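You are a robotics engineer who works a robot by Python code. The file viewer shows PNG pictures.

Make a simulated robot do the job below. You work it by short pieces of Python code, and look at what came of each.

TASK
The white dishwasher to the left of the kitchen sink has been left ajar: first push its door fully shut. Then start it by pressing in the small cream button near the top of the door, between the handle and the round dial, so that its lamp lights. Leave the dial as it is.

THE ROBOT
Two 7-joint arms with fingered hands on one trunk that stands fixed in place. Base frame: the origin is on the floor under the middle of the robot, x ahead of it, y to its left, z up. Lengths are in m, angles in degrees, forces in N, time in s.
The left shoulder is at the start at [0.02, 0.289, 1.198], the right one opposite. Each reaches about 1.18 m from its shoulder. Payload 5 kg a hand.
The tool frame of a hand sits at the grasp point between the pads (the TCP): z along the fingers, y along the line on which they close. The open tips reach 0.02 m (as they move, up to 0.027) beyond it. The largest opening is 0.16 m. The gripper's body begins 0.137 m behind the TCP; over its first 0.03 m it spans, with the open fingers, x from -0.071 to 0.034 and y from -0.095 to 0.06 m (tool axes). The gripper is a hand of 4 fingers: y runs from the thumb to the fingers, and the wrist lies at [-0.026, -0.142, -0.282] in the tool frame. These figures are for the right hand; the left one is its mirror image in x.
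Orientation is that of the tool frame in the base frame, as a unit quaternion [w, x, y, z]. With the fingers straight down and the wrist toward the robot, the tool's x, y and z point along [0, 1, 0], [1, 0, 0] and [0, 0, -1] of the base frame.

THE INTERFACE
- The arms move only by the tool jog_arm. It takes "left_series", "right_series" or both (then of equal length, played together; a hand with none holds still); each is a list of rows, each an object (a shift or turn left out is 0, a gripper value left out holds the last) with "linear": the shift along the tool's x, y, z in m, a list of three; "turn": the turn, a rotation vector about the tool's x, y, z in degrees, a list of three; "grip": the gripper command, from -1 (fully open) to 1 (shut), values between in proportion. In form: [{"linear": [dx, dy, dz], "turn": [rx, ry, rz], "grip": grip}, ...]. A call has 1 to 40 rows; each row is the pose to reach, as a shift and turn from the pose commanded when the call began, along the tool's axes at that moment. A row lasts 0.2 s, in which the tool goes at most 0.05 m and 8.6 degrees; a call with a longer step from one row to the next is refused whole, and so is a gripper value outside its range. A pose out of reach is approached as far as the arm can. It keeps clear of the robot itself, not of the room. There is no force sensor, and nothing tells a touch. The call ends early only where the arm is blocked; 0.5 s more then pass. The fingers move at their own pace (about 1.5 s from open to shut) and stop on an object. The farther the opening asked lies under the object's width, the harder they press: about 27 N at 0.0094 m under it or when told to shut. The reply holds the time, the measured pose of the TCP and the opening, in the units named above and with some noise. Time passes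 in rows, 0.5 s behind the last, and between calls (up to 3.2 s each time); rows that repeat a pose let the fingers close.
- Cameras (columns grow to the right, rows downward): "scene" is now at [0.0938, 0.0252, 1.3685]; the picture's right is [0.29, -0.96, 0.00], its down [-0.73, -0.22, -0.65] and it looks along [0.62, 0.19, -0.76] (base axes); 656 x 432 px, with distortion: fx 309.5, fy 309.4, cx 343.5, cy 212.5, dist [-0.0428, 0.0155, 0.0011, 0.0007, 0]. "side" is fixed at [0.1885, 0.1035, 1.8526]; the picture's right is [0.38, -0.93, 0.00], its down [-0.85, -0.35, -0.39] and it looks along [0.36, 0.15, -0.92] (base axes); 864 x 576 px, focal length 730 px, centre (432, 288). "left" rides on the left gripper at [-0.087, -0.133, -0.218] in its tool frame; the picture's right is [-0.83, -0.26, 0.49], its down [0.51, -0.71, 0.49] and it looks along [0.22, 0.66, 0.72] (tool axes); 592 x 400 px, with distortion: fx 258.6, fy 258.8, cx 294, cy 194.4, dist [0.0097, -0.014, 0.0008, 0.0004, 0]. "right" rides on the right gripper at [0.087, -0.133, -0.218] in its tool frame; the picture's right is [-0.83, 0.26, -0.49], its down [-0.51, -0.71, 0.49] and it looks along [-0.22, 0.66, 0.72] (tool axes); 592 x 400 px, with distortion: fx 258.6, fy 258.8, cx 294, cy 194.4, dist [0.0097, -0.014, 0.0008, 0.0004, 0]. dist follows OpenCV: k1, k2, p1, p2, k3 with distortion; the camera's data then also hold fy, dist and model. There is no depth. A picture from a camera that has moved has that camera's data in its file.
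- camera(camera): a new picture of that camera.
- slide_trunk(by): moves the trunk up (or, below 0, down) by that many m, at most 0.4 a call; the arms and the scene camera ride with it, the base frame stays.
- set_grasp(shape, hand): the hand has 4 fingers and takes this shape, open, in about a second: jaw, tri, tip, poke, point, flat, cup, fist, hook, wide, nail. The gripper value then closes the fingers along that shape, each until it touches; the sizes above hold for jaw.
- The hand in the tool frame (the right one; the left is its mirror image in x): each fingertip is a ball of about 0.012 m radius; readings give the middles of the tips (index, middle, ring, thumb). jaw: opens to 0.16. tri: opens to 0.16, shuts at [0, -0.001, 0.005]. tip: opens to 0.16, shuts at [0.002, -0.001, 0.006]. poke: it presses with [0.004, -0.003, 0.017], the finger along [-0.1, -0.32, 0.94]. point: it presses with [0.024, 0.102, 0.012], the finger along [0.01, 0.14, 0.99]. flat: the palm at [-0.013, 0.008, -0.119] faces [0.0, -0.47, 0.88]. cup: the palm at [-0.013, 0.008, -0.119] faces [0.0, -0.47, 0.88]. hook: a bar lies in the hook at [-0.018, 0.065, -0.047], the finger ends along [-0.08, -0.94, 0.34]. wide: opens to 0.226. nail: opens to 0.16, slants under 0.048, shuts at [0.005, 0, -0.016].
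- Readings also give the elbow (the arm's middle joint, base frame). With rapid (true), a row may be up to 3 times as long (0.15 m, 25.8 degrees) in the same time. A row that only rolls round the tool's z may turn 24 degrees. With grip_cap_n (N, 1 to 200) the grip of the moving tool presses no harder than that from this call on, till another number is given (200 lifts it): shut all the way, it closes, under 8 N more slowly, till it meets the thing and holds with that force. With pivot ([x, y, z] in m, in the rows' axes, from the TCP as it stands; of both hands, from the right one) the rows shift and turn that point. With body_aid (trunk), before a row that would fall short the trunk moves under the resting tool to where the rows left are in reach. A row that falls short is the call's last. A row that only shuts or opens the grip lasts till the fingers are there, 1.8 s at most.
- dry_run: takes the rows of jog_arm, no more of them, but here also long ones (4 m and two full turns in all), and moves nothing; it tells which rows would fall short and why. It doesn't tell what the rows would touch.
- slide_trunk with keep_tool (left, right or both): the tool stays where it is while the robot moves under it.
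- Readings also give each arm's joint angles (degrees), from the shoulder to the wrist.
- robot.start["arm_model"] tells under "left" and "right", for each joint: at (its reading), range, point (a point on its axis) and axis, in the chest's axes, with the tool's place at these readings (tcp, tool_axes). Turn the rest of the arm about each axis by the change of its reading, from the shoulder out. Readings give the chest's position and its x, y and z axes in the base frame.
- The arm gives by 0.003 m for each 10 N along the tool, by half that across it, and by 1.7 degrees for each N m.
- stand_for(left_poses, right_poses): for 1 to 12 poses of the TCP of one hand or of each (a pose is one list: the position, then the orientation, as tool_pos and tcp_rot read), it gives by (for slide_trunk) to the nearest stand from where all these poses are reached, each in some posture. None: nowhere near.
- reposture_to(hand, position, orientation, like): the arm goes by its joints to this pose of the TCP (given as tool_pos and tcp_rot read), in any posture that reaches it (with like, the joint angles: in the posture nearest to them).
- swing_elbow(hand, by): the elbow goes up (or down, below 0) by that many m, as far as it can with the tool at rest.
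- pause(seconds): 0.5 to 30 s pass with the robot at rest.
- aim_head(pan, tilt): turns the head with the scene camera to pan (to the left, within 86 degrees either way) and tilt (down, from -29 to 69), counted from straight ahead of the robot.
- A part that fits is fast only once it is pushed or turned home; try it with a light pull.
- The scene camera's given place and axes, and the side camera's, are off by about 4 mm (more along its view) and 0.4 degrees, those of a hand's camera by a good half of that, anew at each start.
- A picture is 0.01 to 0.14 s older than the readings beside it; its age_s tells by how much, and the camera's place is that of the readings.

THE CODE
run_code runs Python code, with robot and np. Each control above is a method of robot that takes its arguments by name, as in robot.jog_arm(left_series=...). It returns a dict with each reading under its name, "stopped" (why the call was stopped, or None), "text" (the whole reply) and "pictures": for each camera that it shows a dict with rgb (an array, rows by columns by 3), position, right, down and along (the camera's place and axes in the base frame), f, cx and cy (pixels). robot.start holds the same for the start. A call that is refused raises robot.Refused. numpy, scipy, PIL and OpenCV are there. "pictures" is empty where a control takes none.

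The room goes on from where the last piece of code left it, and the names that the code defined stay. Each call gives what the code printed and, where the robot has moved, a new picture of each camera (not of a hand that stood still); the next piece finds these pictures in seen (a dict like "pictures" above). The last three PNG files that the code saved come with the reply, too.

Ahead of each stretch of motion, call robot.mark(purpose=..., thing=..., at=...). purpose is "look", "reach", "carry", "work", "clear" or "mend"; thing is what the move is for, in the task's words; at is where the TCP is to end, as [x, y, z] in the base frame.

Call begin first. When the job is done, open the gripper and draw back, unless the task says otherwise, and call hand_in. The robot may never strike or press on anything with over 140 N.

Request:
begin()

```text
The code runs in /workdir/runs/start0.
time_s: 0.0
left_tool_pos: [0.6038, 0.4816, 0.9437]
left_tcp_rot: [-0.001, 0.707, 0.707, -0.001]
left_finger_gap: 0.1594
left_shape: jaw
left_fingertips: [[-0.0107, 0.0911, 0.0046], [0.019, 0.0918, 0.0062], [0.048, 0.0929, -0.0002], [-0.0004, -0.0931, 0.0032]]
left_joint angles: [157.8, 25.9, -16.0, 120.7, -21.2, 3.8, -9.0]
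left_elbow: [0.2013, 0.4912, 1.5532]
right_tool_pos: [0.6865, -0.1275, 0.9525]
right_tcp_rot: [0.001, 0.707, 0.707, 0.0]
right_finger_gap: 0.1595
right_shape: jaw
right_fingertips: [[0.0114, 0.0909, 0.0053], [-0.0192, 0.0914, 0.0057], [-0.048, 0.0926, 0.0002], [0.0001, -0.0934, 0.0028]]
right_joint angles: [149.2, -14.3, 7.6, 112.7, 48.6, 2.4, -32.4]
right_elbow: [0.2709, -0.1746, 1.5509]
trunk travel left (down, up): [-0.2, 0.49]
chest position: [0.0063, 0.002, 1.2022]
chest axes: [[1.0, -0.0002, -0.0061], [0.0002, 1.0, -0.0021], [0.0061, 0.0021, 1.0]]
head pan, tilt: [16.6, 49.0]
at 0 s; pictures: scene, right, left, side
```

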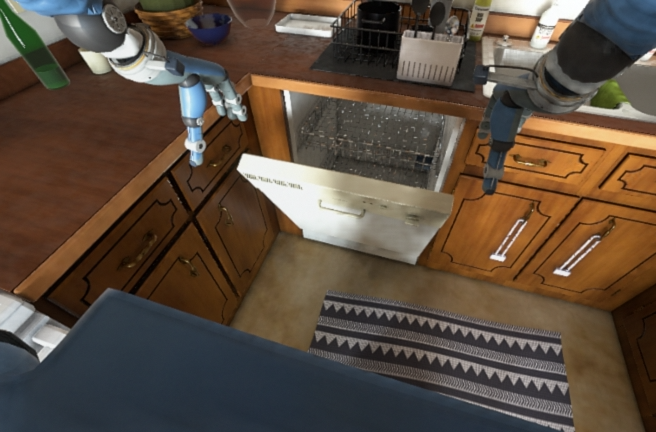

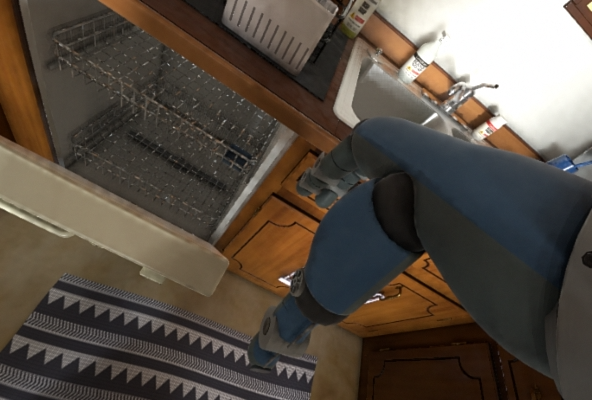

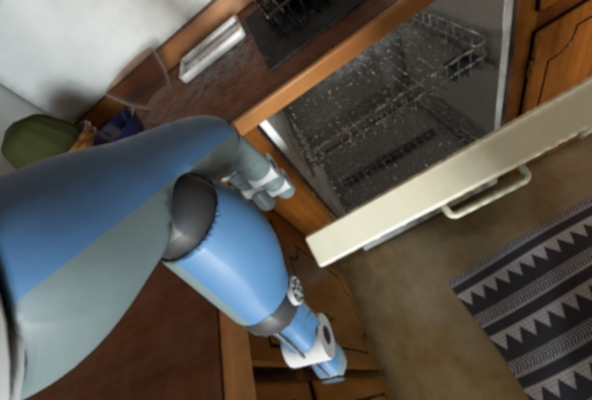

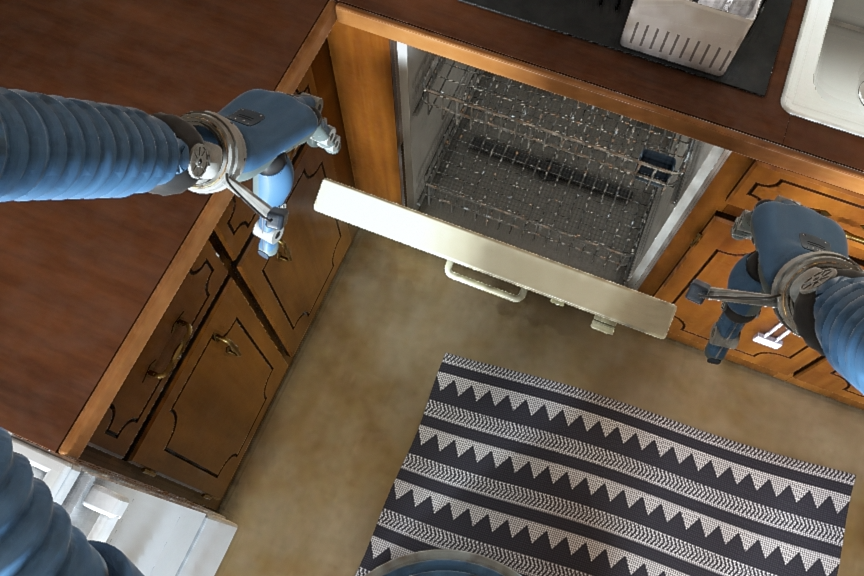

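```python
import numpy as np, cv2
from PIL import Image
S=robot.start
print(S.keys())
for k,p in S['pictures'].items():
    print(k,{a:(b if a!='rgb' else b.shape) for a,b in p.items()})
def crop(p,x0,y0,x1,y1,s,name,grid=None):
    im=p['rgb'][y0:y1,x0:x1]
    im=cv2.resize(im,None,fx=s,fy=s,interpolation=cv2.INTER_CUBIC)
    im=im.copy()
    if grid:
        for x in range((x0//grid+1)*grid,x1,grid):
            X=int((x-x0+0.5)*s); cv2.line(im,(X,0),(X,8),(255,0,0),1); cv2.putText(im,str(x),(X-12,20),cv2.FONT_HERSHEY_SIMPLEX,0.4,(255,0,0),1)
        for y in range((y0//grid+1)*grid,y1,grid):
            Y=int((y-y0+0.5)*s); cv2.line(im,(0,Y),(8,Y),(255,0,0),1); cv2.putText(im,str(y),(10,Y+4),cv2.FONT_HERSHEY_SIMPLEX,0.4,(255,0,0),1)
    Image.fromarray(im).save(name)
P0=S['pictures']
crop(P0['scene'],220,60,490,280,4,'a.png',20)
crop(P0['side'],300,150,700,360,3,'b.png',20)
crop(P0['right'],0,120,260,320,4,'c.png',20)
print(S['arm_model'])
```

```text
dict_keys(['stopped', 'text', 'time_s', 'left_tool_pos', 'left_tcp_rot', 'left_finger_gap', 'left_shape', 'left_fingertips', 'left_joint angles', 'left_elbow', 'right_tool_pos', 'right_tcp_rot', 'right_finger_gap', 'right_shape', 'right_fingertips', 'right_joint angles', 'right_elbow', 'trunk travel left (down, up)', 'chest position', 'chest axes', 'head pan, tilt', 'pictures', 'arm_model'])
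scene {'position': array([0.0938, 0.0252, 1.3685]), 'right': array([ 2.852e-01, -9.585e-01,  2.000e-04]), 'down': array([-0.7272, -0.2166, -0.6514]), 'along': array([ 0.6244,  0.1856, -0.7587]), 'f': 309.5, 'cx': 343.5, 'cy': 212.5, 'fy': 309.4, 'dist': array([-0.0428,  0.0155,  0.0011,  0.0007,  0.    ]), 'model': 'radial', 'age_s': 0.028, 'rgb': (432, 656, 3)}
right {'position': array([ 0.5542, -0.0402,  1.1723]), 'right': array([ 0.2587, -0.8342,  0.487 ]), 'down': array([-0.7107, -0.5058, -0.489 ]), 'along': array([ 0.6542, -0.2195, -0.7238]), 'f': 258.6, 'cx': 294.0, 'cy': 194.4, 'fy': 258.8, 'dist': array([ 0.0097, -0.014 ,  0.0008,  0.0004,  0.    ]), 'model': 'radial', 'age_s': 0.049, 'rgb': (400, 592, 3)}
left {'position': array([0.4712, 0.3963, 1.1617]), 'right': array([-0.2579, -0.835 , -0.4859]), 'down': array([-0.7093,  0.5052, -0.4917]), 'along': array([ 0.656 ,  0.2178, -0.7226]), 'f': 258.6, 'cx': 294.0, 'cy': 194.4, 'fy': 258.8, 'dist': array([ 0.0097, -0.014 ,  0.0008,  0.0004,  0.    ]), 'model': 'radial', 'age_s': 0.049, 'rgb': (400, 592, 3)}
side {'position': array([0.1885, 0.1035, 1.8526]), 'right': array([ 0.3771, -0.9262,  0.    ]), 'down': array([-0.8535, -0.3475, -0.3883]), 'along': array([ 0.3596,  0.1464, -0.9215]), 'f': 729.6, 'cx': 432.0, 'cy': 288.0, 'age_s': 0.054, 'rgb': (576, 864, 3)}
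{'left': {'at': [157.76, 25.87, -15.97, 120.69, -21.17, 3.8, -8.99], 'range': [[-66.0, 170.0], [-23.0, 147.0], [-147.0, 147.0], [2.0, 144.0], [-164.0, 164.0], [-115.0, 115.0], [-172.0, 172.0]], 'point': [[0.0127, 0.2058, -0.0027], [0.0127, 0.2866, -0.0025], [0.0577, 0.3449, 0.1096], [0.192, 0.4896, 0.355], [0.2906, 0.5059, 0.262], [0.4471, 0.5036, 0.029], [0.4807, 0.5037, -0.0146]], 'axis': [[0.0, -1.0, -0.0021], [-0.9279, -0.0008, 0.3728], [-0.3354, -0.4346, -0.8358], [-0.4117, 0.8656, -0.2849], [-0.5575, 0.008, 0.8301], [0.1236, -0.988, 0.0925], [-0.6106, -0.0022, 0.7919]], 'slides': [False, False, False, False, False, False, False], 'tcp': [0.5927, 0.478, -0.2515], 'tool_axes': [[0.0002, 1.0, 0.0029], [0.9999, -0.0002, 0.0111], [0.0111, 0.0029, -0.9999]]}, 'right': {'at': [149.16, -14.29, 7.58, 112.69, 48.56, 2.36, -32.45], 'range': [[-66.0, 170.0], [-23.0, 147.0], [-147.0, 147.0], [2.0, 144.0], [-164.0, 164.0], [-115.0, 115.0], [-172.0, 172.0]], 'point': [[0.0127, -0.2107, -0.0035], [0.0127, -0.2915, -0.0037], [0.0786, -0.2586, 0.1084], [0.2616, -0.1774, 0.3516], [0.3655, -0.1647, 0.2639], [0.5292, -0.1578, 0.036], [0.5628, -0.1577, -0.0075]], 'axis': [[0.0, -1.0, -0.0021], [0.8617, 0.0011, -0.5074], [0.4917, 0.2451, 0.8355], [-0.2378, 0.9609, -0.142], [0.5832, 0.0244, -0.812], [-0.4249, -0.8428, -0.3305], [0.6111, 0.0023, -0.7915]], 'slides': [False, False, False, False, False, False, False], 'tcp': [0.675, -0.1306, -0.2442], 'tool_axes': [[0.0003, 1.0, 0.0031], [0.9999, -0.0003, 0.0117], [0.0117, 0.0031, -0.9999]]}}
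at 0 s; pictures: a.png, b.png, c.png
```

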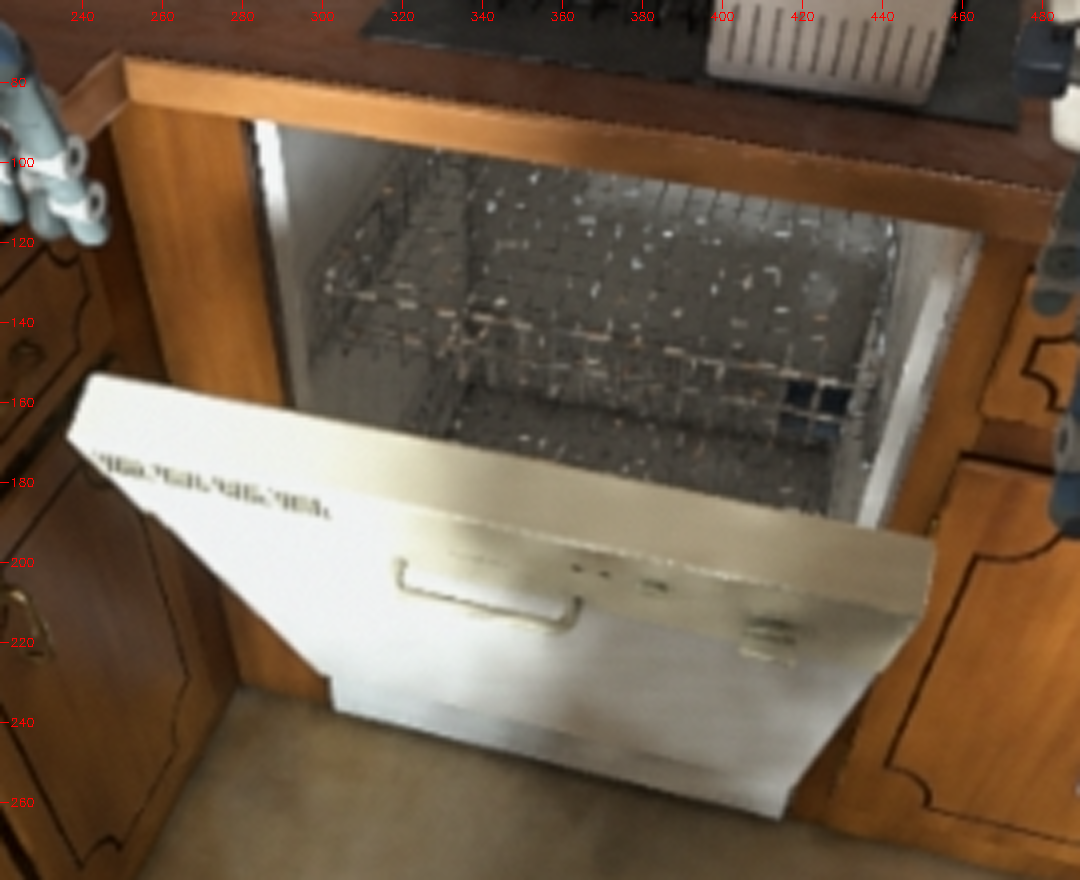

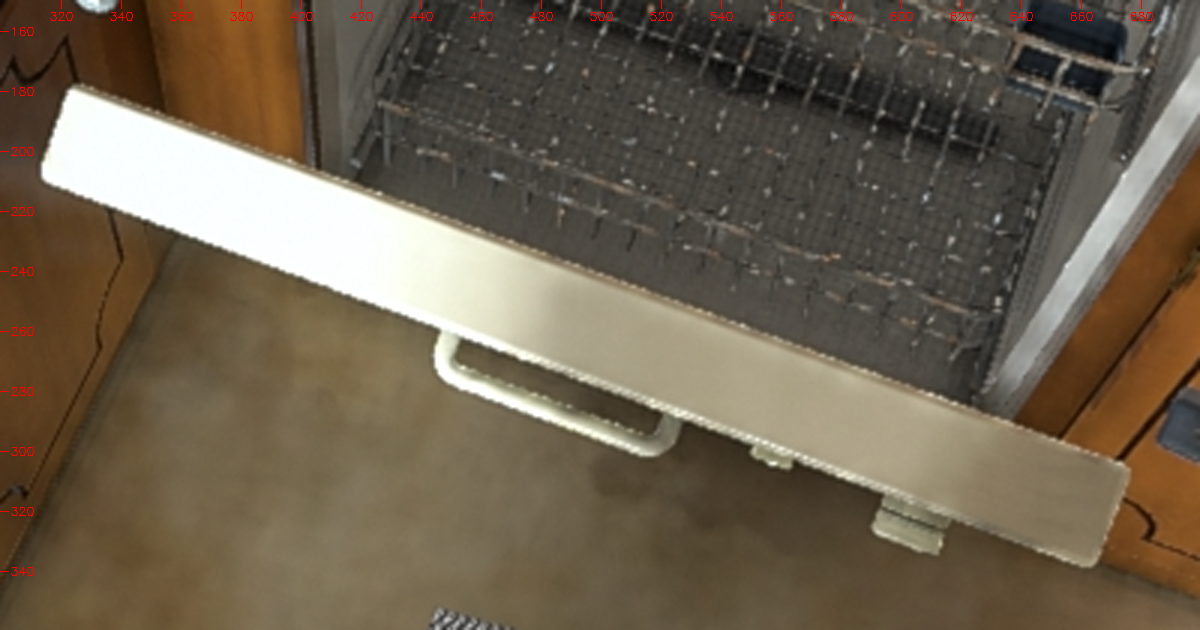

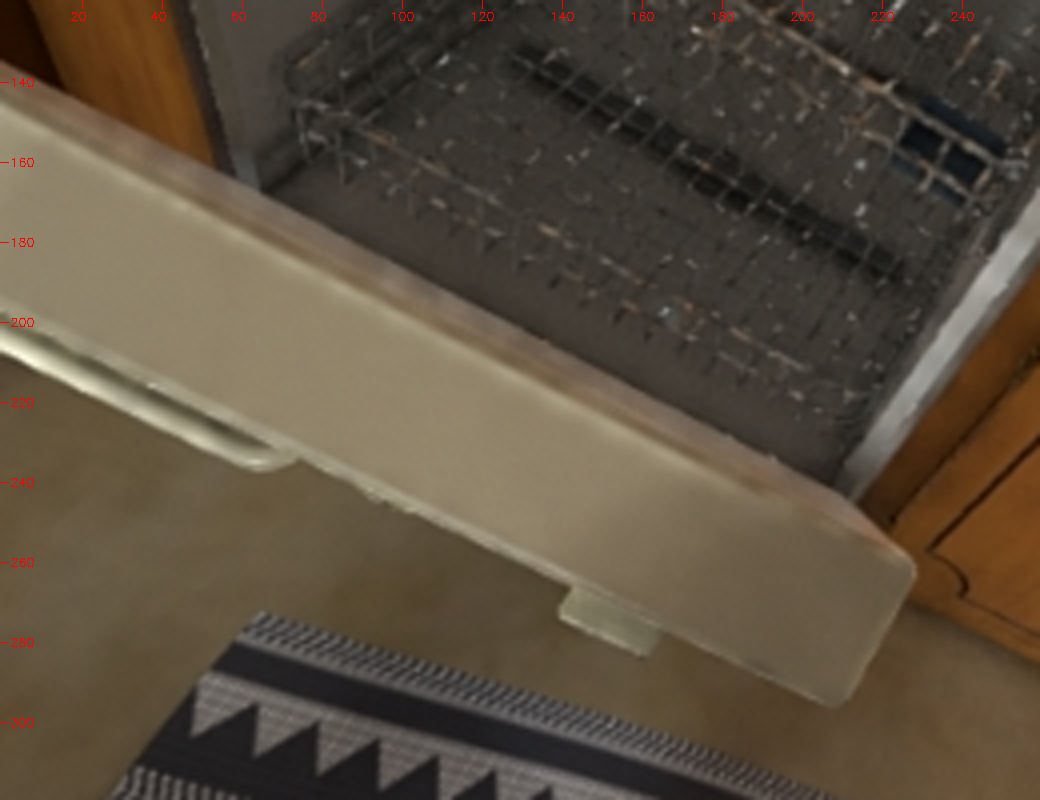

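```python
def ray(p,u,v):
    K=np.array([[p['f'],0,p['cx']],[0,p.get('fy',p['f']),p['cy']],[0,0,1]])
    d=p.get('dist')
    if d is not None:
        x,y=cv2.undistortPoints(np.array([[[u,v]]],float),K,np.array(d,float))[0,0]
    else:
        x,y=(u-p['cx'])/p['f'],(v-p['cy'])/p['f']
    r=x*np.array(p['right'])+y*np.array(p['down'])+np.array(p['along'])
    return np.array(p['position']),r/np.linalg.norm(r)
def proj(p,X):
    X=np.array(X,float)-np.array(p['position'])
    c=np.array([X@p['right'],X@p['down'],X@p['along']])
    K=np.array([[p['f'],0,p['cx']],[0,p.get('fy',p['f']),p['cy']],[0,0,1]])
    d=p.get('dist'); d=np.zeros(5) if d is None else np.array(d,float)
    return cv2.projectPoints(c[None],np.zeros(3),np.zeros(3),K,d)[0][0,0]
def tri(obs):
    A=np.zeros((3,3));b=np.zeros(3)
    for p,u,v in obs:
        o,r=ray(p,u,v);M=np.eye(3)-np.outer(r,r);A+=M;b+=M@o
    X=np.linalg.solve(A,b)
    return X,[np.round(proj(p,X)-[u,v],1) for p,u,v in obs]
def onplane(p,u,v,ax,val):
    o,r=ray(p,u,v); return o+r*(val-o[ax])/r[ax]
sc,sd,ri,le=P0['scene'],P0['side'],P0['right'],P0['left']
def c2(x0,y0,s,X,Y): return (x0+X/s-0.5,y0+Y/s-0.5)
a=lambda X,Y:c2(220,60,4,X,Y); b=lambda X,Y:c2(300,150,3,X,Y); c=lambda X,Y:c2(0,120,4,X,Y)
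pts={
'front top L':[(sc,*a(66,435)),(sd,*b(40,178)),(le,320,266)],
'back top L':[(sc,*a(90,374)),(sd,*b(72,85)),(le,306,238)],
'front top R':[(sc,*a(925,612)),(sd,*b(1092,568)),(ri,*c(840,710))],
'back top R':[(sc,*a(935,543)),(sd,*b(1130,466)),(ri,*c(918,565))],
'handle L':[(sc,*a(402,585)),(sd,*b(443,372)),(le,452,216)],
'handle R':[(sc,*a(567,626)),(sd,*b(655,449)),(le,528,179),(ri,*c(262,463))],
'button':[(sc,*a(654,588)),(sd,*b(770,462))],
'dial':[(sc,*a(767,655)),(sd,*b(906,541)),(ri,*c(603,635))],
}
for k,o in pts.items():
    X,e=tri(o);print(k,np.round(X,4),e)
print('counter corner',tri([(sc,*a(124,58)),(sd,336,5)]))
print('tub top L',tri([(sc,*a(255,121)),(sd,398,42),(le,262,123)]))
print('tub top R',tri([(sc,*a(980,234)),(sd,729,151),(ri,297,135)]))
for q in [(332,710),(781,820),(238,686),(830,832)]:
    print(onplane(sc,*a(*q),2,0))
crop(le,240,0,592,300,3,'a.png',20)
crop(sc,340,180,440,240,10,'b.png',10)
crop(sd,520,280,630,345,10,'c.png',10)
```

```text
front top L [0.6609 0.516  0.7732] [array([ 1.6, -0.6]), array([-2.3,  3.3]), array([-2. , -1.3])]
back top L [0.7136 0.5197 0.7876] [array([ 2.1, -0.4]), array([-2.6,  3.9]), array([-2.8, -1.4])]
front top R [ 0.6636 -0.0927  0.7725] [array([ 0.7, -0.2]), array([-0. ,  1.8]), array([-0.8, -2.1])]
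back top R [ 0.7237 -0.0949  0.7763] [array([ 0.9, -0.1]), array([-0.7,  2.2]), array([-0.4, -2.5])]
handle L [0.6861 0.2776 0.6564] [array([-0.1, -0.2]), array([-0.4,  2.9]), array([-1.9, -2.1])]
handle R [0.6842 0.1439 0.6575] [array([ 0.4, -0.8]), array([-1. ,  4.1]), array([-3.3, -2.1]), array([-0.2,  0.3])]
button [0.6832 0.0824 0.7176] [array([ 0.6, -0. ]), array([-1. , -0.1])]
dial [ 0.6771 -0.0051  0.6824] [array([ 0.9, -0.4]), array([-1.7,  2.5]), array([ 0.7, -2.2])]
counter corner (array([0.97980783, 0.60712844, 0.89725862]), [array([ 1.5, -0.3]), array([-3. ,  0.6])])
tub top L (array([0.98284376, 0.49784129, 0.85492091]), [array([ 1. , -0.2]), array([-4. , -1.1]), array([ 1.8, -0.4])])
tub top R (array([ 0.98103865, -0.09368265,  0.85502448]), [array([ 1. , -0.1]), array([1.9, 0.1]), array([-2.7, -0.8])])
[0.98708848 0.52433335 0.        ]
[ 0.9885145  -0.08839433  0.        ]
[0.98805612 0.66480544 0.        ]
[ 0.98855828 -0.15073362  0.        ]
at 0 s; pictures: a.png, b.png, c.png
```

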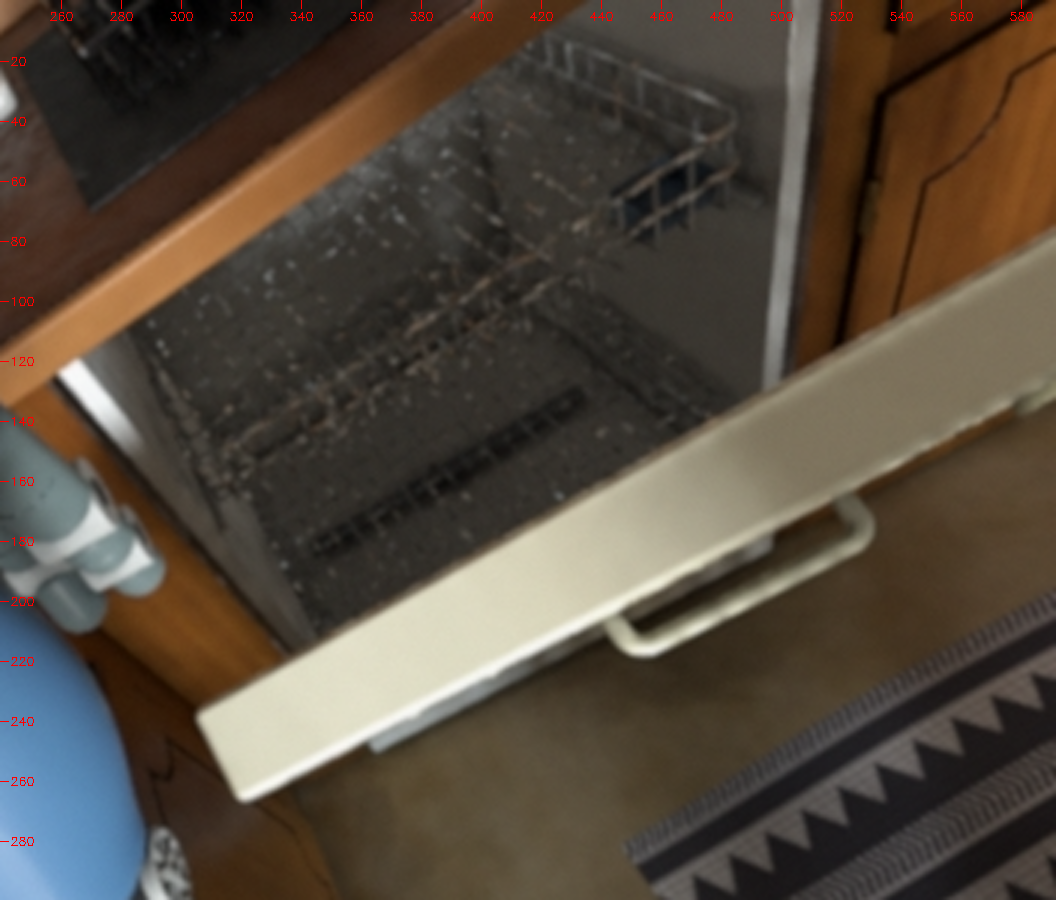

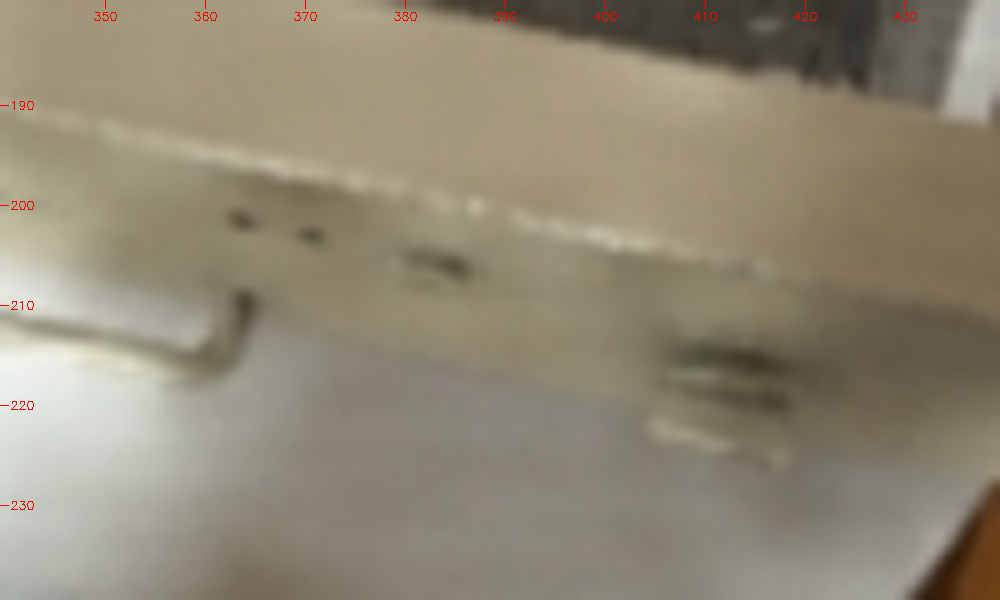

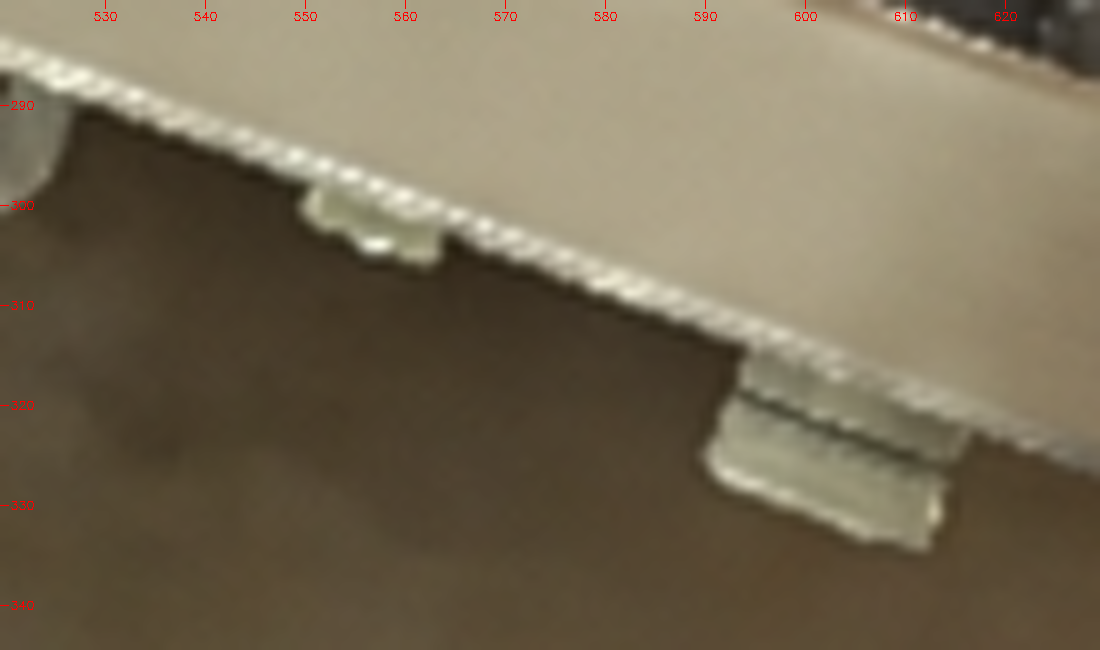

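```python
crop(sc,270,190,450,280,6,'a.png',10)
crop(le,440,0,560,150,6,'b.png',10)
crop(sd,600,120,780,320,5,'c.png',10)
for q in [(325,675),(200,565),(100,470)]:
    print('L edge',onplane(sc,*a(*q),1,0.517))
for q in [(790,785),(840,725),(880,675)]:
    print('R edge',onplane(sc,*a(*q),1,-0.094))
for nm,p,uv in [('sd FL',sd,b(40,178)),('sd BL',sd,b(72,85)),('le FL',le,(320,266)),('le BL',le,(305.5,238))]:
    print(nm,onplane(p,*uv,2,0.775),onplane(p,*uv,2,0.80))
```

```text
L edge [0.97123745 0.517      0.10035662]
L edge [0.77130343 0.517      0.51672861]
L edge [0.67813643 0.517      0.72077859]
R edge [ 1.05939632 -0.094      -0.02139918]
R edge [ 0.84384783 -0.094       0.40556636]
R edge [ 0.74507846 -0.094       0.60571329]
sd FL [0.6671744  0.51448846 0.775     ] [0.65606929 0.50495365 0.8       ]
sd BL [0.72850113 0.52387538 0.775     ] [0.71597327 0.5141228  0.8       ]
le FL [0.6562672  0.51289815 0.775     ] [0.64430268 0.50536013 0.8       ]
le BL [0.71675882 0.52056729 0.775     ] [0.70088355 0.51253346 0.8       ]
at 0 s; pictures: a.png, b.png, c.png
```

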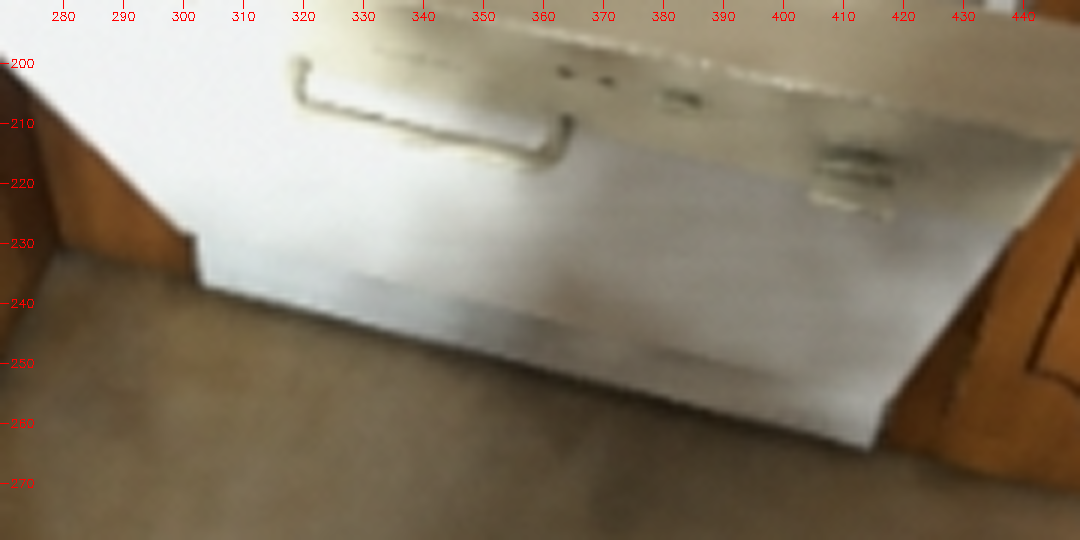

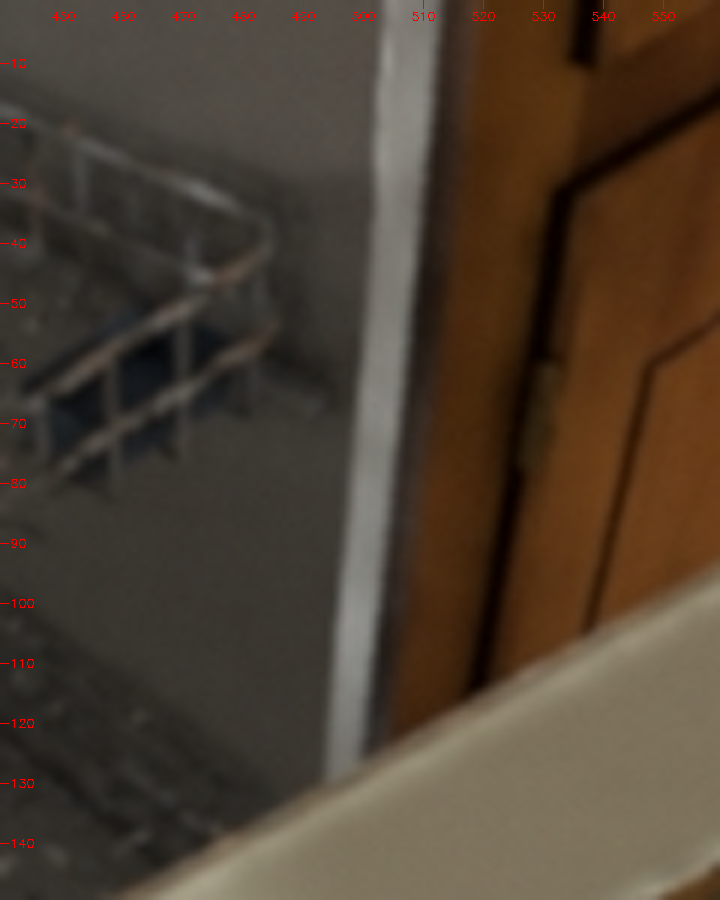

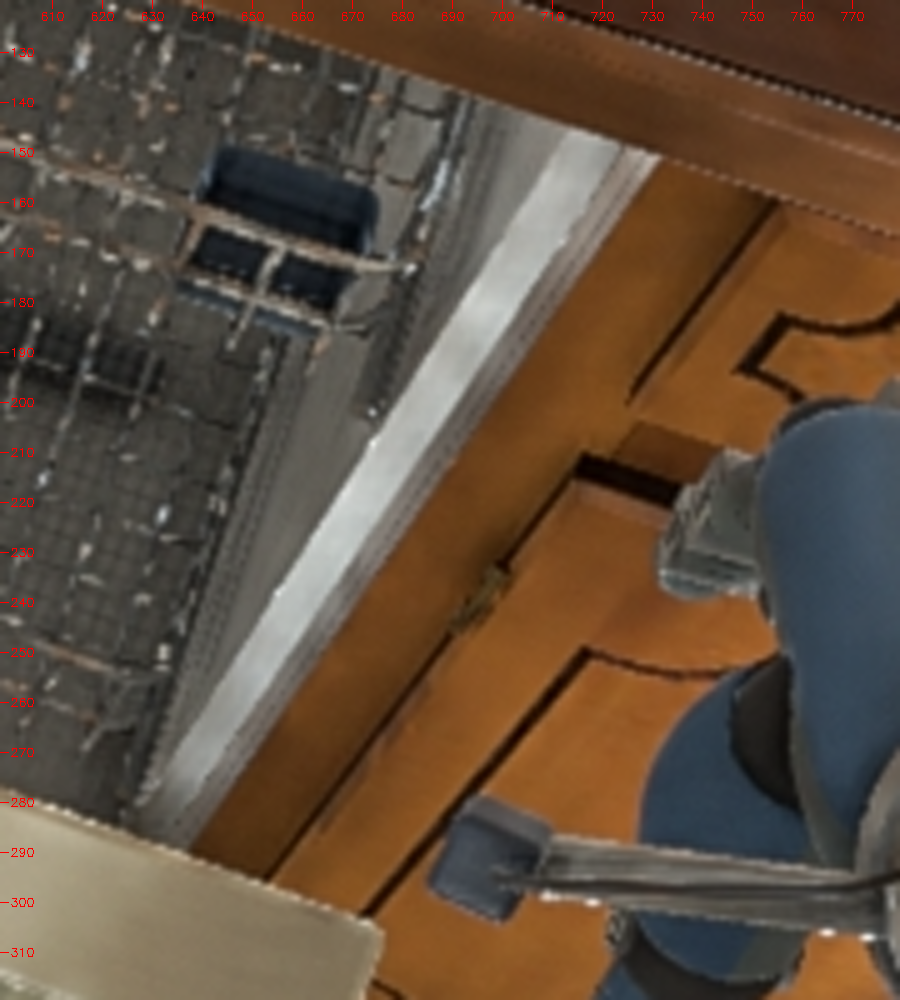

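```python
from scipy.spatial.transform import Rotation as Ro, Slerp
def vline(obs):
    A=np.zeros((2,2));bb=np.zeros(2)
    for p,u,v in obs:
        o,r=ray(p,u,v);r=r[:2]/np.linalg.norm(r[:2]);M=np.eye(2)-np.outer(r,r);A+=M;bb+=M@o[:2]
    return np.linalg.solve(A,bb)
print('flange inner R',vline([(le,499.5,60),(le,495,115),(sd,674,208),(sd,655,238),(ri,*c(930,340))]))
print('wood edge R',vline([(le,512.5,60),(le,505,115),(sd,690,213),(sd,662,255),(ri,*c(980,345))]))
def q2R(q): return Ro.from_quat([q[1],q[2],q[3],q[0]])
def R2q(R): x,y,z,w=R.as_quat(); return [w,x,y,z]
def ori(a,yaw=0,roll=0):
    a=np.radians(a)
    M=np.array([[0,1,0],[np.sin(a),0,np.cos(a)],[np.cos(a),0,-np.sin(a)]]).T
    return Ro.from_euler('z',yaw,degrees=True)*Ro.from_euler('x',roll,degrees=True)*Ro.from_matrix(M)
def rows_from(p0,R0,poses,grip=None):
    out=[]
    for p,R in poses:
        d={'linear':[float(v) for v in R0.inv().apply(np.array(p)-p0)],'turn':[float(v) for v in (R0.inv()*R).as_rotvec(degrees=True)]}
        if grip is not None: d['grip']=grip
        out.append(d)
    return out
cmd=(np.array(S['left_tool_pos']),q2R(S['left_tcp_rot']))
test=[([0.57,0.40,0.80],ori(72)),([0.59,0.36,0.67],ori(60)),([0.76,0.36,0.72],ori(50)),([0.95,0.36,0.76],ori(38)),([0.80,0.12,0.71],ori(30,-15)),([0.89,0.12,0.71],ori(30,-15))]
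r=robot.dry_run(left_series=rows_from(*cmd,test))
print(r)
```

```text
flange inner R [ 1.0096001  -0.07103525]
wood edge R [ 1.00630659 -0.10280737]
{'stopped': None, 'text': 'every row is in reach\nleft fingertips at the last pose, as now bent (base frame): [[0.935, 0.096, 0.788], [0.944, 0.124, 0.788], [0.947, 0.154, 0.792], [0.848, 0.131, 0.629]]', 'every row is in reach': '', 'left fingertips at the last pose, as now bent (base frame)': [[0.935, 0.096, 0.788], [0.944, 0.124, 0.788], [0.947, 0.154, 0.792], [0.848, 0.131, 0.629]], 'pictures': {}}
at 0 s; pictures: scene, side
```

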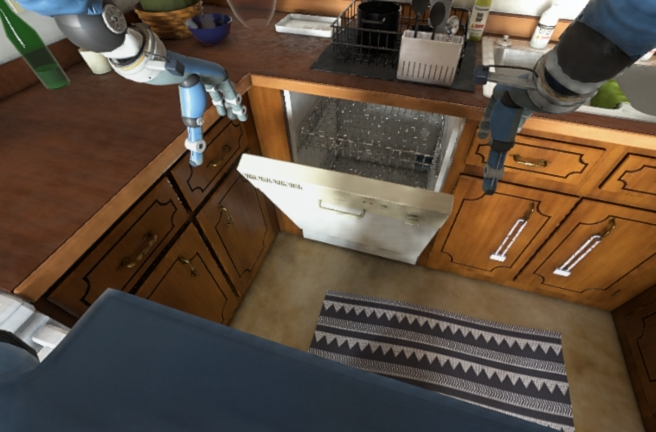

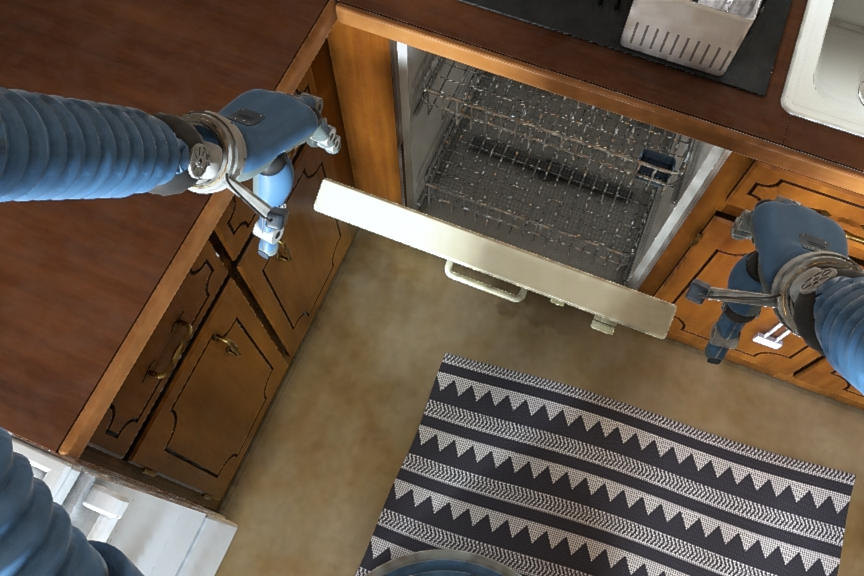

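```python
print('upper rack R',tri([(sd,682,174),(le,484,40),(ri,*c(1015,160))]))
print('lower rack L',tri([(sd,*b(385,103)),(ri,*c(310,107))]))
AM=S['arm_model']['left']
def fk(q,cp=np.array(S['chest position']),ca=np.array(S['chest axes'])):
    R=np.eye(3);t=np.zeros(3);pts=[];axs=[]
    for i in range(7):
        p=np.array(AM['point'][i]);ax=np.array(AM['axis'][i]);ax=ax/np.linalg.norm(ax)
        pts.append(R@p+t);axs.append(R@ax)
        Ri=Ro.from_rotvec(ax*np.radians(q[i]-AM['at'][i])).as_matrix()
        t=R@(p-Ri@p)+t;R=R@Ri
    C=ca.T
    return cp+C@(R@np.array(AM['tcp'])+t),Ro.from_matrix(C@R@np.array(AM['tool_axes']).T),[cp+C@p for p in pts],[C@x for x in axs]
def ik(q,p,R):
    q=np.array(q,float)
    for it in range(50):
        tp,tR,pts,axs=fk(q)
        e=np.r_[p-tp,(R*tR.inv()).as_rotvec()]
        J=np.array([np.r_[np.cross(axs[i],tp-pts[i]),axs[i]] for i in range(7)]).T
        q+=np.degrees(J.T@np.linalg.solve(J@J.T+1e-4*np.eye(6),e))
        if np.linalg.norm(e)<1e-4:break
    return q
KN=np.array([0.018,0.05,-0.04]) # middle knuckle of the left fist, radius about 0.016
def bez(P,t):
    P=[np.array(x,float) for x in P]
    while len(P)>1:P=[(1-t)*P[i]+t*P[i+1] for i in range(len(P)-1)]
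    return P[0]
def ease(t): return 0.35*t+0.65*(0.5-0.5*np.cos(np.pi*t))
k0=cmd[0]+cmd[1].apply(KN);print(k0)
app=[]
N=12
for i in range(1,N+1):
    t=ease(i/N);k=bez([k0,[0.60,0.42,0.90],[0.575,0.375,0.72],[0.64,0.375,0.705]],t);R=ori(90-30*t)
    app.append((k-R.apply(KN),R))
q=AM['at']
for p,R in app:
    q=ik(q,p,R);print(np.round(p,3),np.round(p+R.apply(KN),3),np.round(q),np.round(fk(q)[2][3],2))
print(robot.dry_run(left_series=rows_from(*cmd,app))['text'])
```

```text
upper rack R (array([ 1.05175475, -0.05678324,  0.6546144 ]), [array([-1.4,  0.7]), array([-1.1, -1.1]), array([0.5, 1.1])])
lower rack L (array([1.0717863 , 0.47707559, 0.24114213]), [array([-0.9,  2.8]), array([ 1.3, -1.8])])
[0.65391295 0.4996     0.9835584 ]
[0.598 0.472 0.932] [0.648 0.49  0.973] [156.  26. -16. 122. -21.   7.  -9.] [0.21 0.49 1.55]
[0.591 0.458 0.913] [0.638 0.476 0.955] [154.  25. -16. 125. -20.  14.  -9.] [0.23 0.48 1.55]
[0.582 0.442 0.885] [0.628 0.46  0.93 ] [150.  24. -15. 129. -19.  24.  -9.] [0.25 0.48 1.53]
[0.573 0.423 0.85 ] [0.617 0.441 0.897] [144.  24. -14. 132. -18.  35. -11.] [0.28 0.48 1.51]
[0.567 0.405 0.809] [0.608 0.423 0.858] [136.  25. -11. 133. -17.  47. -12.] [0.32 0.48 1.47]
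[0.564 0.389 0.767] [0.602 0.407 0.819] [127.  26.  -8. 133. -17.  58. -14.] [0.36 0.49 1.41]
[0.567 0.377 0.728] [0.601 0.395 0.781] [117.  27.  -4. 131. -17.  67. -15.] [0.39 0.49 1.35]
[0.574 0.367 0.695] [0.605 0.385 0.75 ] [110.  27.  -1. 127. -18.  74. -16.] [0.41 0.49 1.3 ]
[0.584 0.361 0.671] [0.613 0.379 0.728] [104.  26.   2. 123. -18.  78. -16.] [0.42 0.49 1.26]
[0.596 0.358 0.656] [0.623 0.376 0.714] [100.  26.   4. 120. -19.  80. -16.] [0.42 0.48 1.24]
[0.608 0.357 0.648] [0.633 0.375 0.708] [ 98.  26.   5. 118. -19.  82. -16.] [0.42 0.48 1.22]
[0.617 0.357 0.645] [0.64  0.375 0.705] [ 97.  26.   5. 116. -19.  82. -15.] [0.42 0.48 1.21]
every row is in reach
left fingertips at the last pose, as now bent (base frame): [[0.698, 0.345, 0.687], [0.699, 0.375, 0.687], [0.697, 0.404, 0.692], [0.538, 0.356, 0.596]]
at 0 s; pictures: scene, side
```

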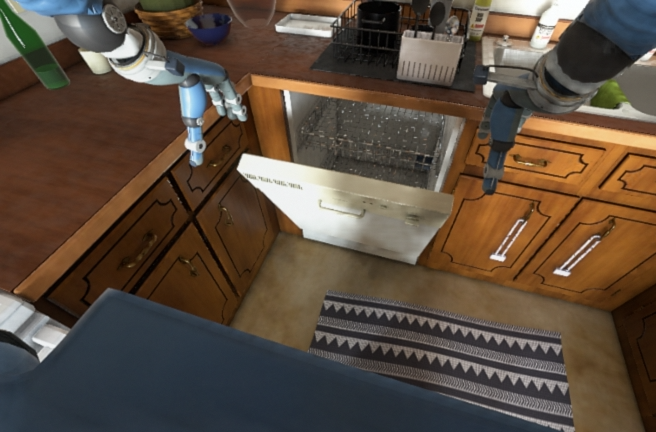

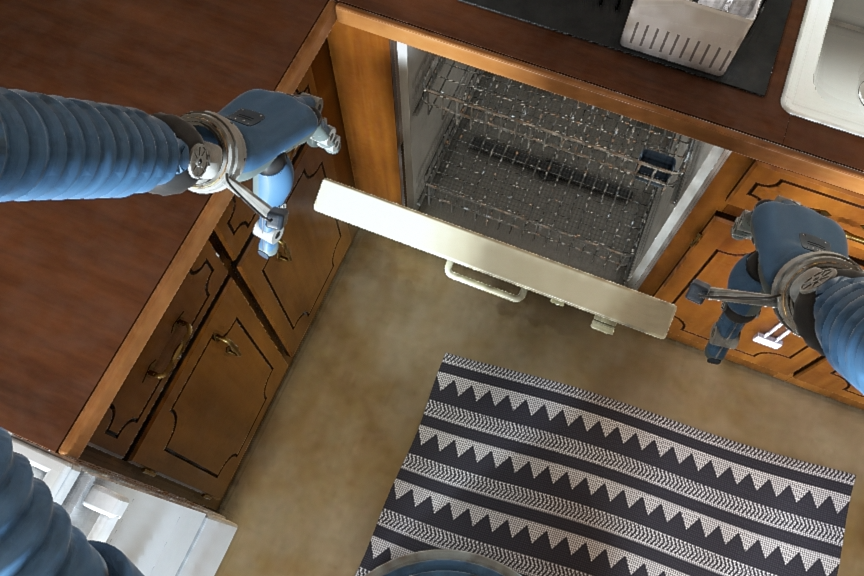

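```python
def show(r):
    for k in ['stopped','time_s','left_tool_pos','left_tcp_rot','left_fingertips','left_joint angles','left_elbow','chest position','right_tool_pos']:
        print(k,r.get(k))
robot.mark(purpose='reach',thing='dishwasher door',at=[float(v) for v in app[-1][0]])
r=robot.set_grasp(shape='fist',hand='left');show(r)
r=robot.jog_arm(left_series=rows_from(*cmd,app));show(r)
cmd=app[-1];print(cmd[0],R2q(cmd[1]))
```

```text
stopped None
time_s 1.6
left_tool_pos [0.604, 0.4825, 0.9444]
left_tcp_rot [-0.002, 0.707, 0.707, -0.001]
left_fingertips [[-0.011, -0.0094, -0.0846], [0.0172, -0.0128, -0.0827], [0.0449, -0.0164, -0.0951], [-0.035, 0.0325, -0.0308]]
left_joint angles [157.8, 25.8, -16.0, 120.6, -21.2, 3.6, -9.0]
left_elbow [0.2007, 0.4938, 1.5586]
chest position [0.0061, 0.002, 1.2022]
right_tool_pos [0.6862, -0.1272, 0.953]
stopped None
time_s 4.5
left_tool_pos [0.6171, 0.3571, 0.6469]
left_tcp_rot [0.184, 0.684, 0.682, 0.18]
left_fingertips [[-0.0092, -0.0079, -0.0895], [0.0166, -0.0115, -0.0895], [0.0449, -0.0158, -0.0974], [-0.0337, 0.026, -0.0293]]
left_joint angles [97.1, 27.0, 5.8, 117.0, -20.3, 82.8, -16.6]
left_elbow [0.4222, 0.4878, 1.2108]
chest position [0.0074, 0.0014, 1.2008]
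right_tool_pos [0.6863, -0.1273, 0.9526]
[0.61669873 0.357      0.64535898] [np.float64(0.18301270189221938), np.float64(0.6830127018922193), np.float64(0.6830127018922193), np.float64(0.18301270189221938)]
at 5 s; pictures: scene, left, side
```

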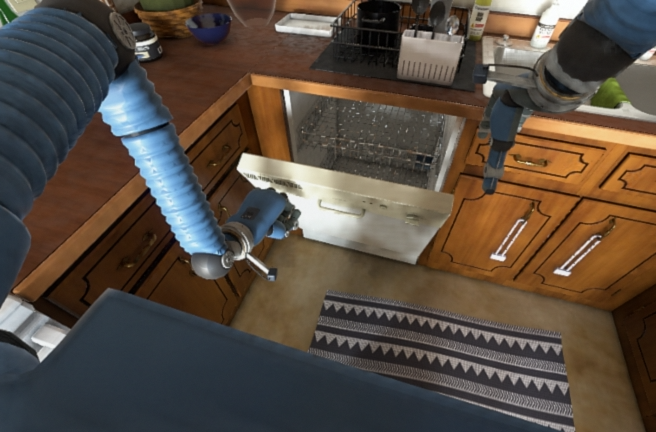

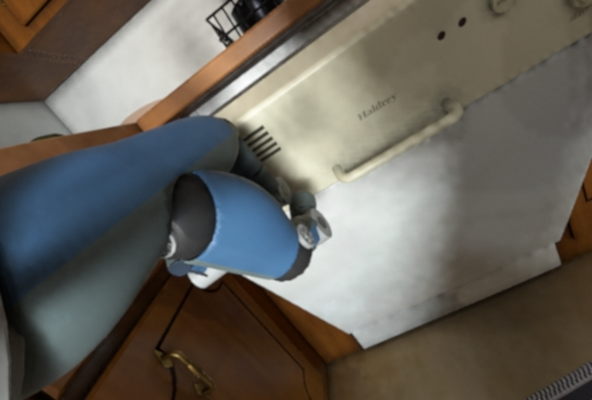

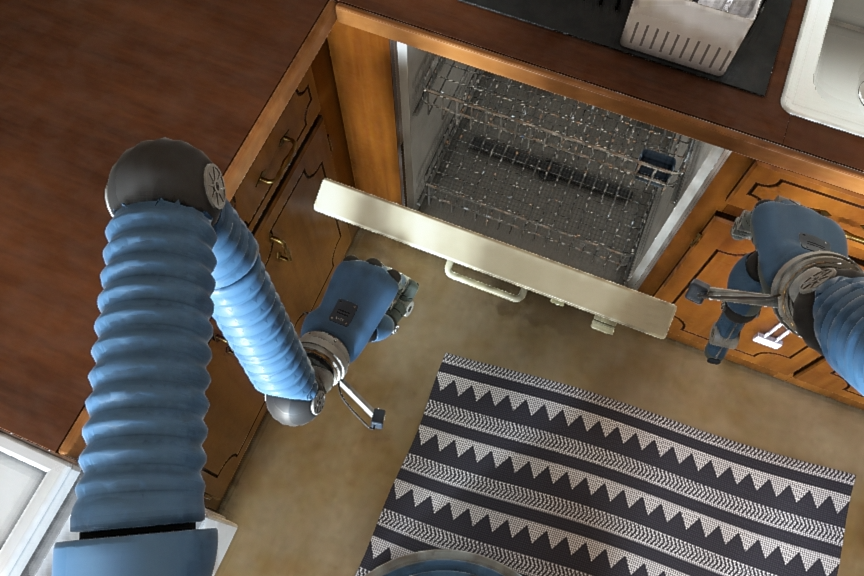

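```python
P1=dict(seen)
crop(P1['left'],200,0,592,300,3,'a.png',20)
crop(P1['side'],290,220,450,370,6,'b.png',10)
crop(P1['scene'],210,165,320,260,9,'c.png',10)
for k in ['side','scene','left']:
    print(k,proj(P1[k],cmd[0]+cmd[1].apply(KN)),proj(P1[k],cmd[0]+cmd[1].apply([-0.0337,0.026,-0.0293])))
```

```text
side [384.96562882 268.25523306] [409.44610286 291.05909193]
scene [282.37283078 198.465285  ] [297.51799206 210.77574399]
left [248.18488502 204.14691252] [301.00912414 201.10423312]
at 5 s; pictures: a.png, b.png, c.png
```

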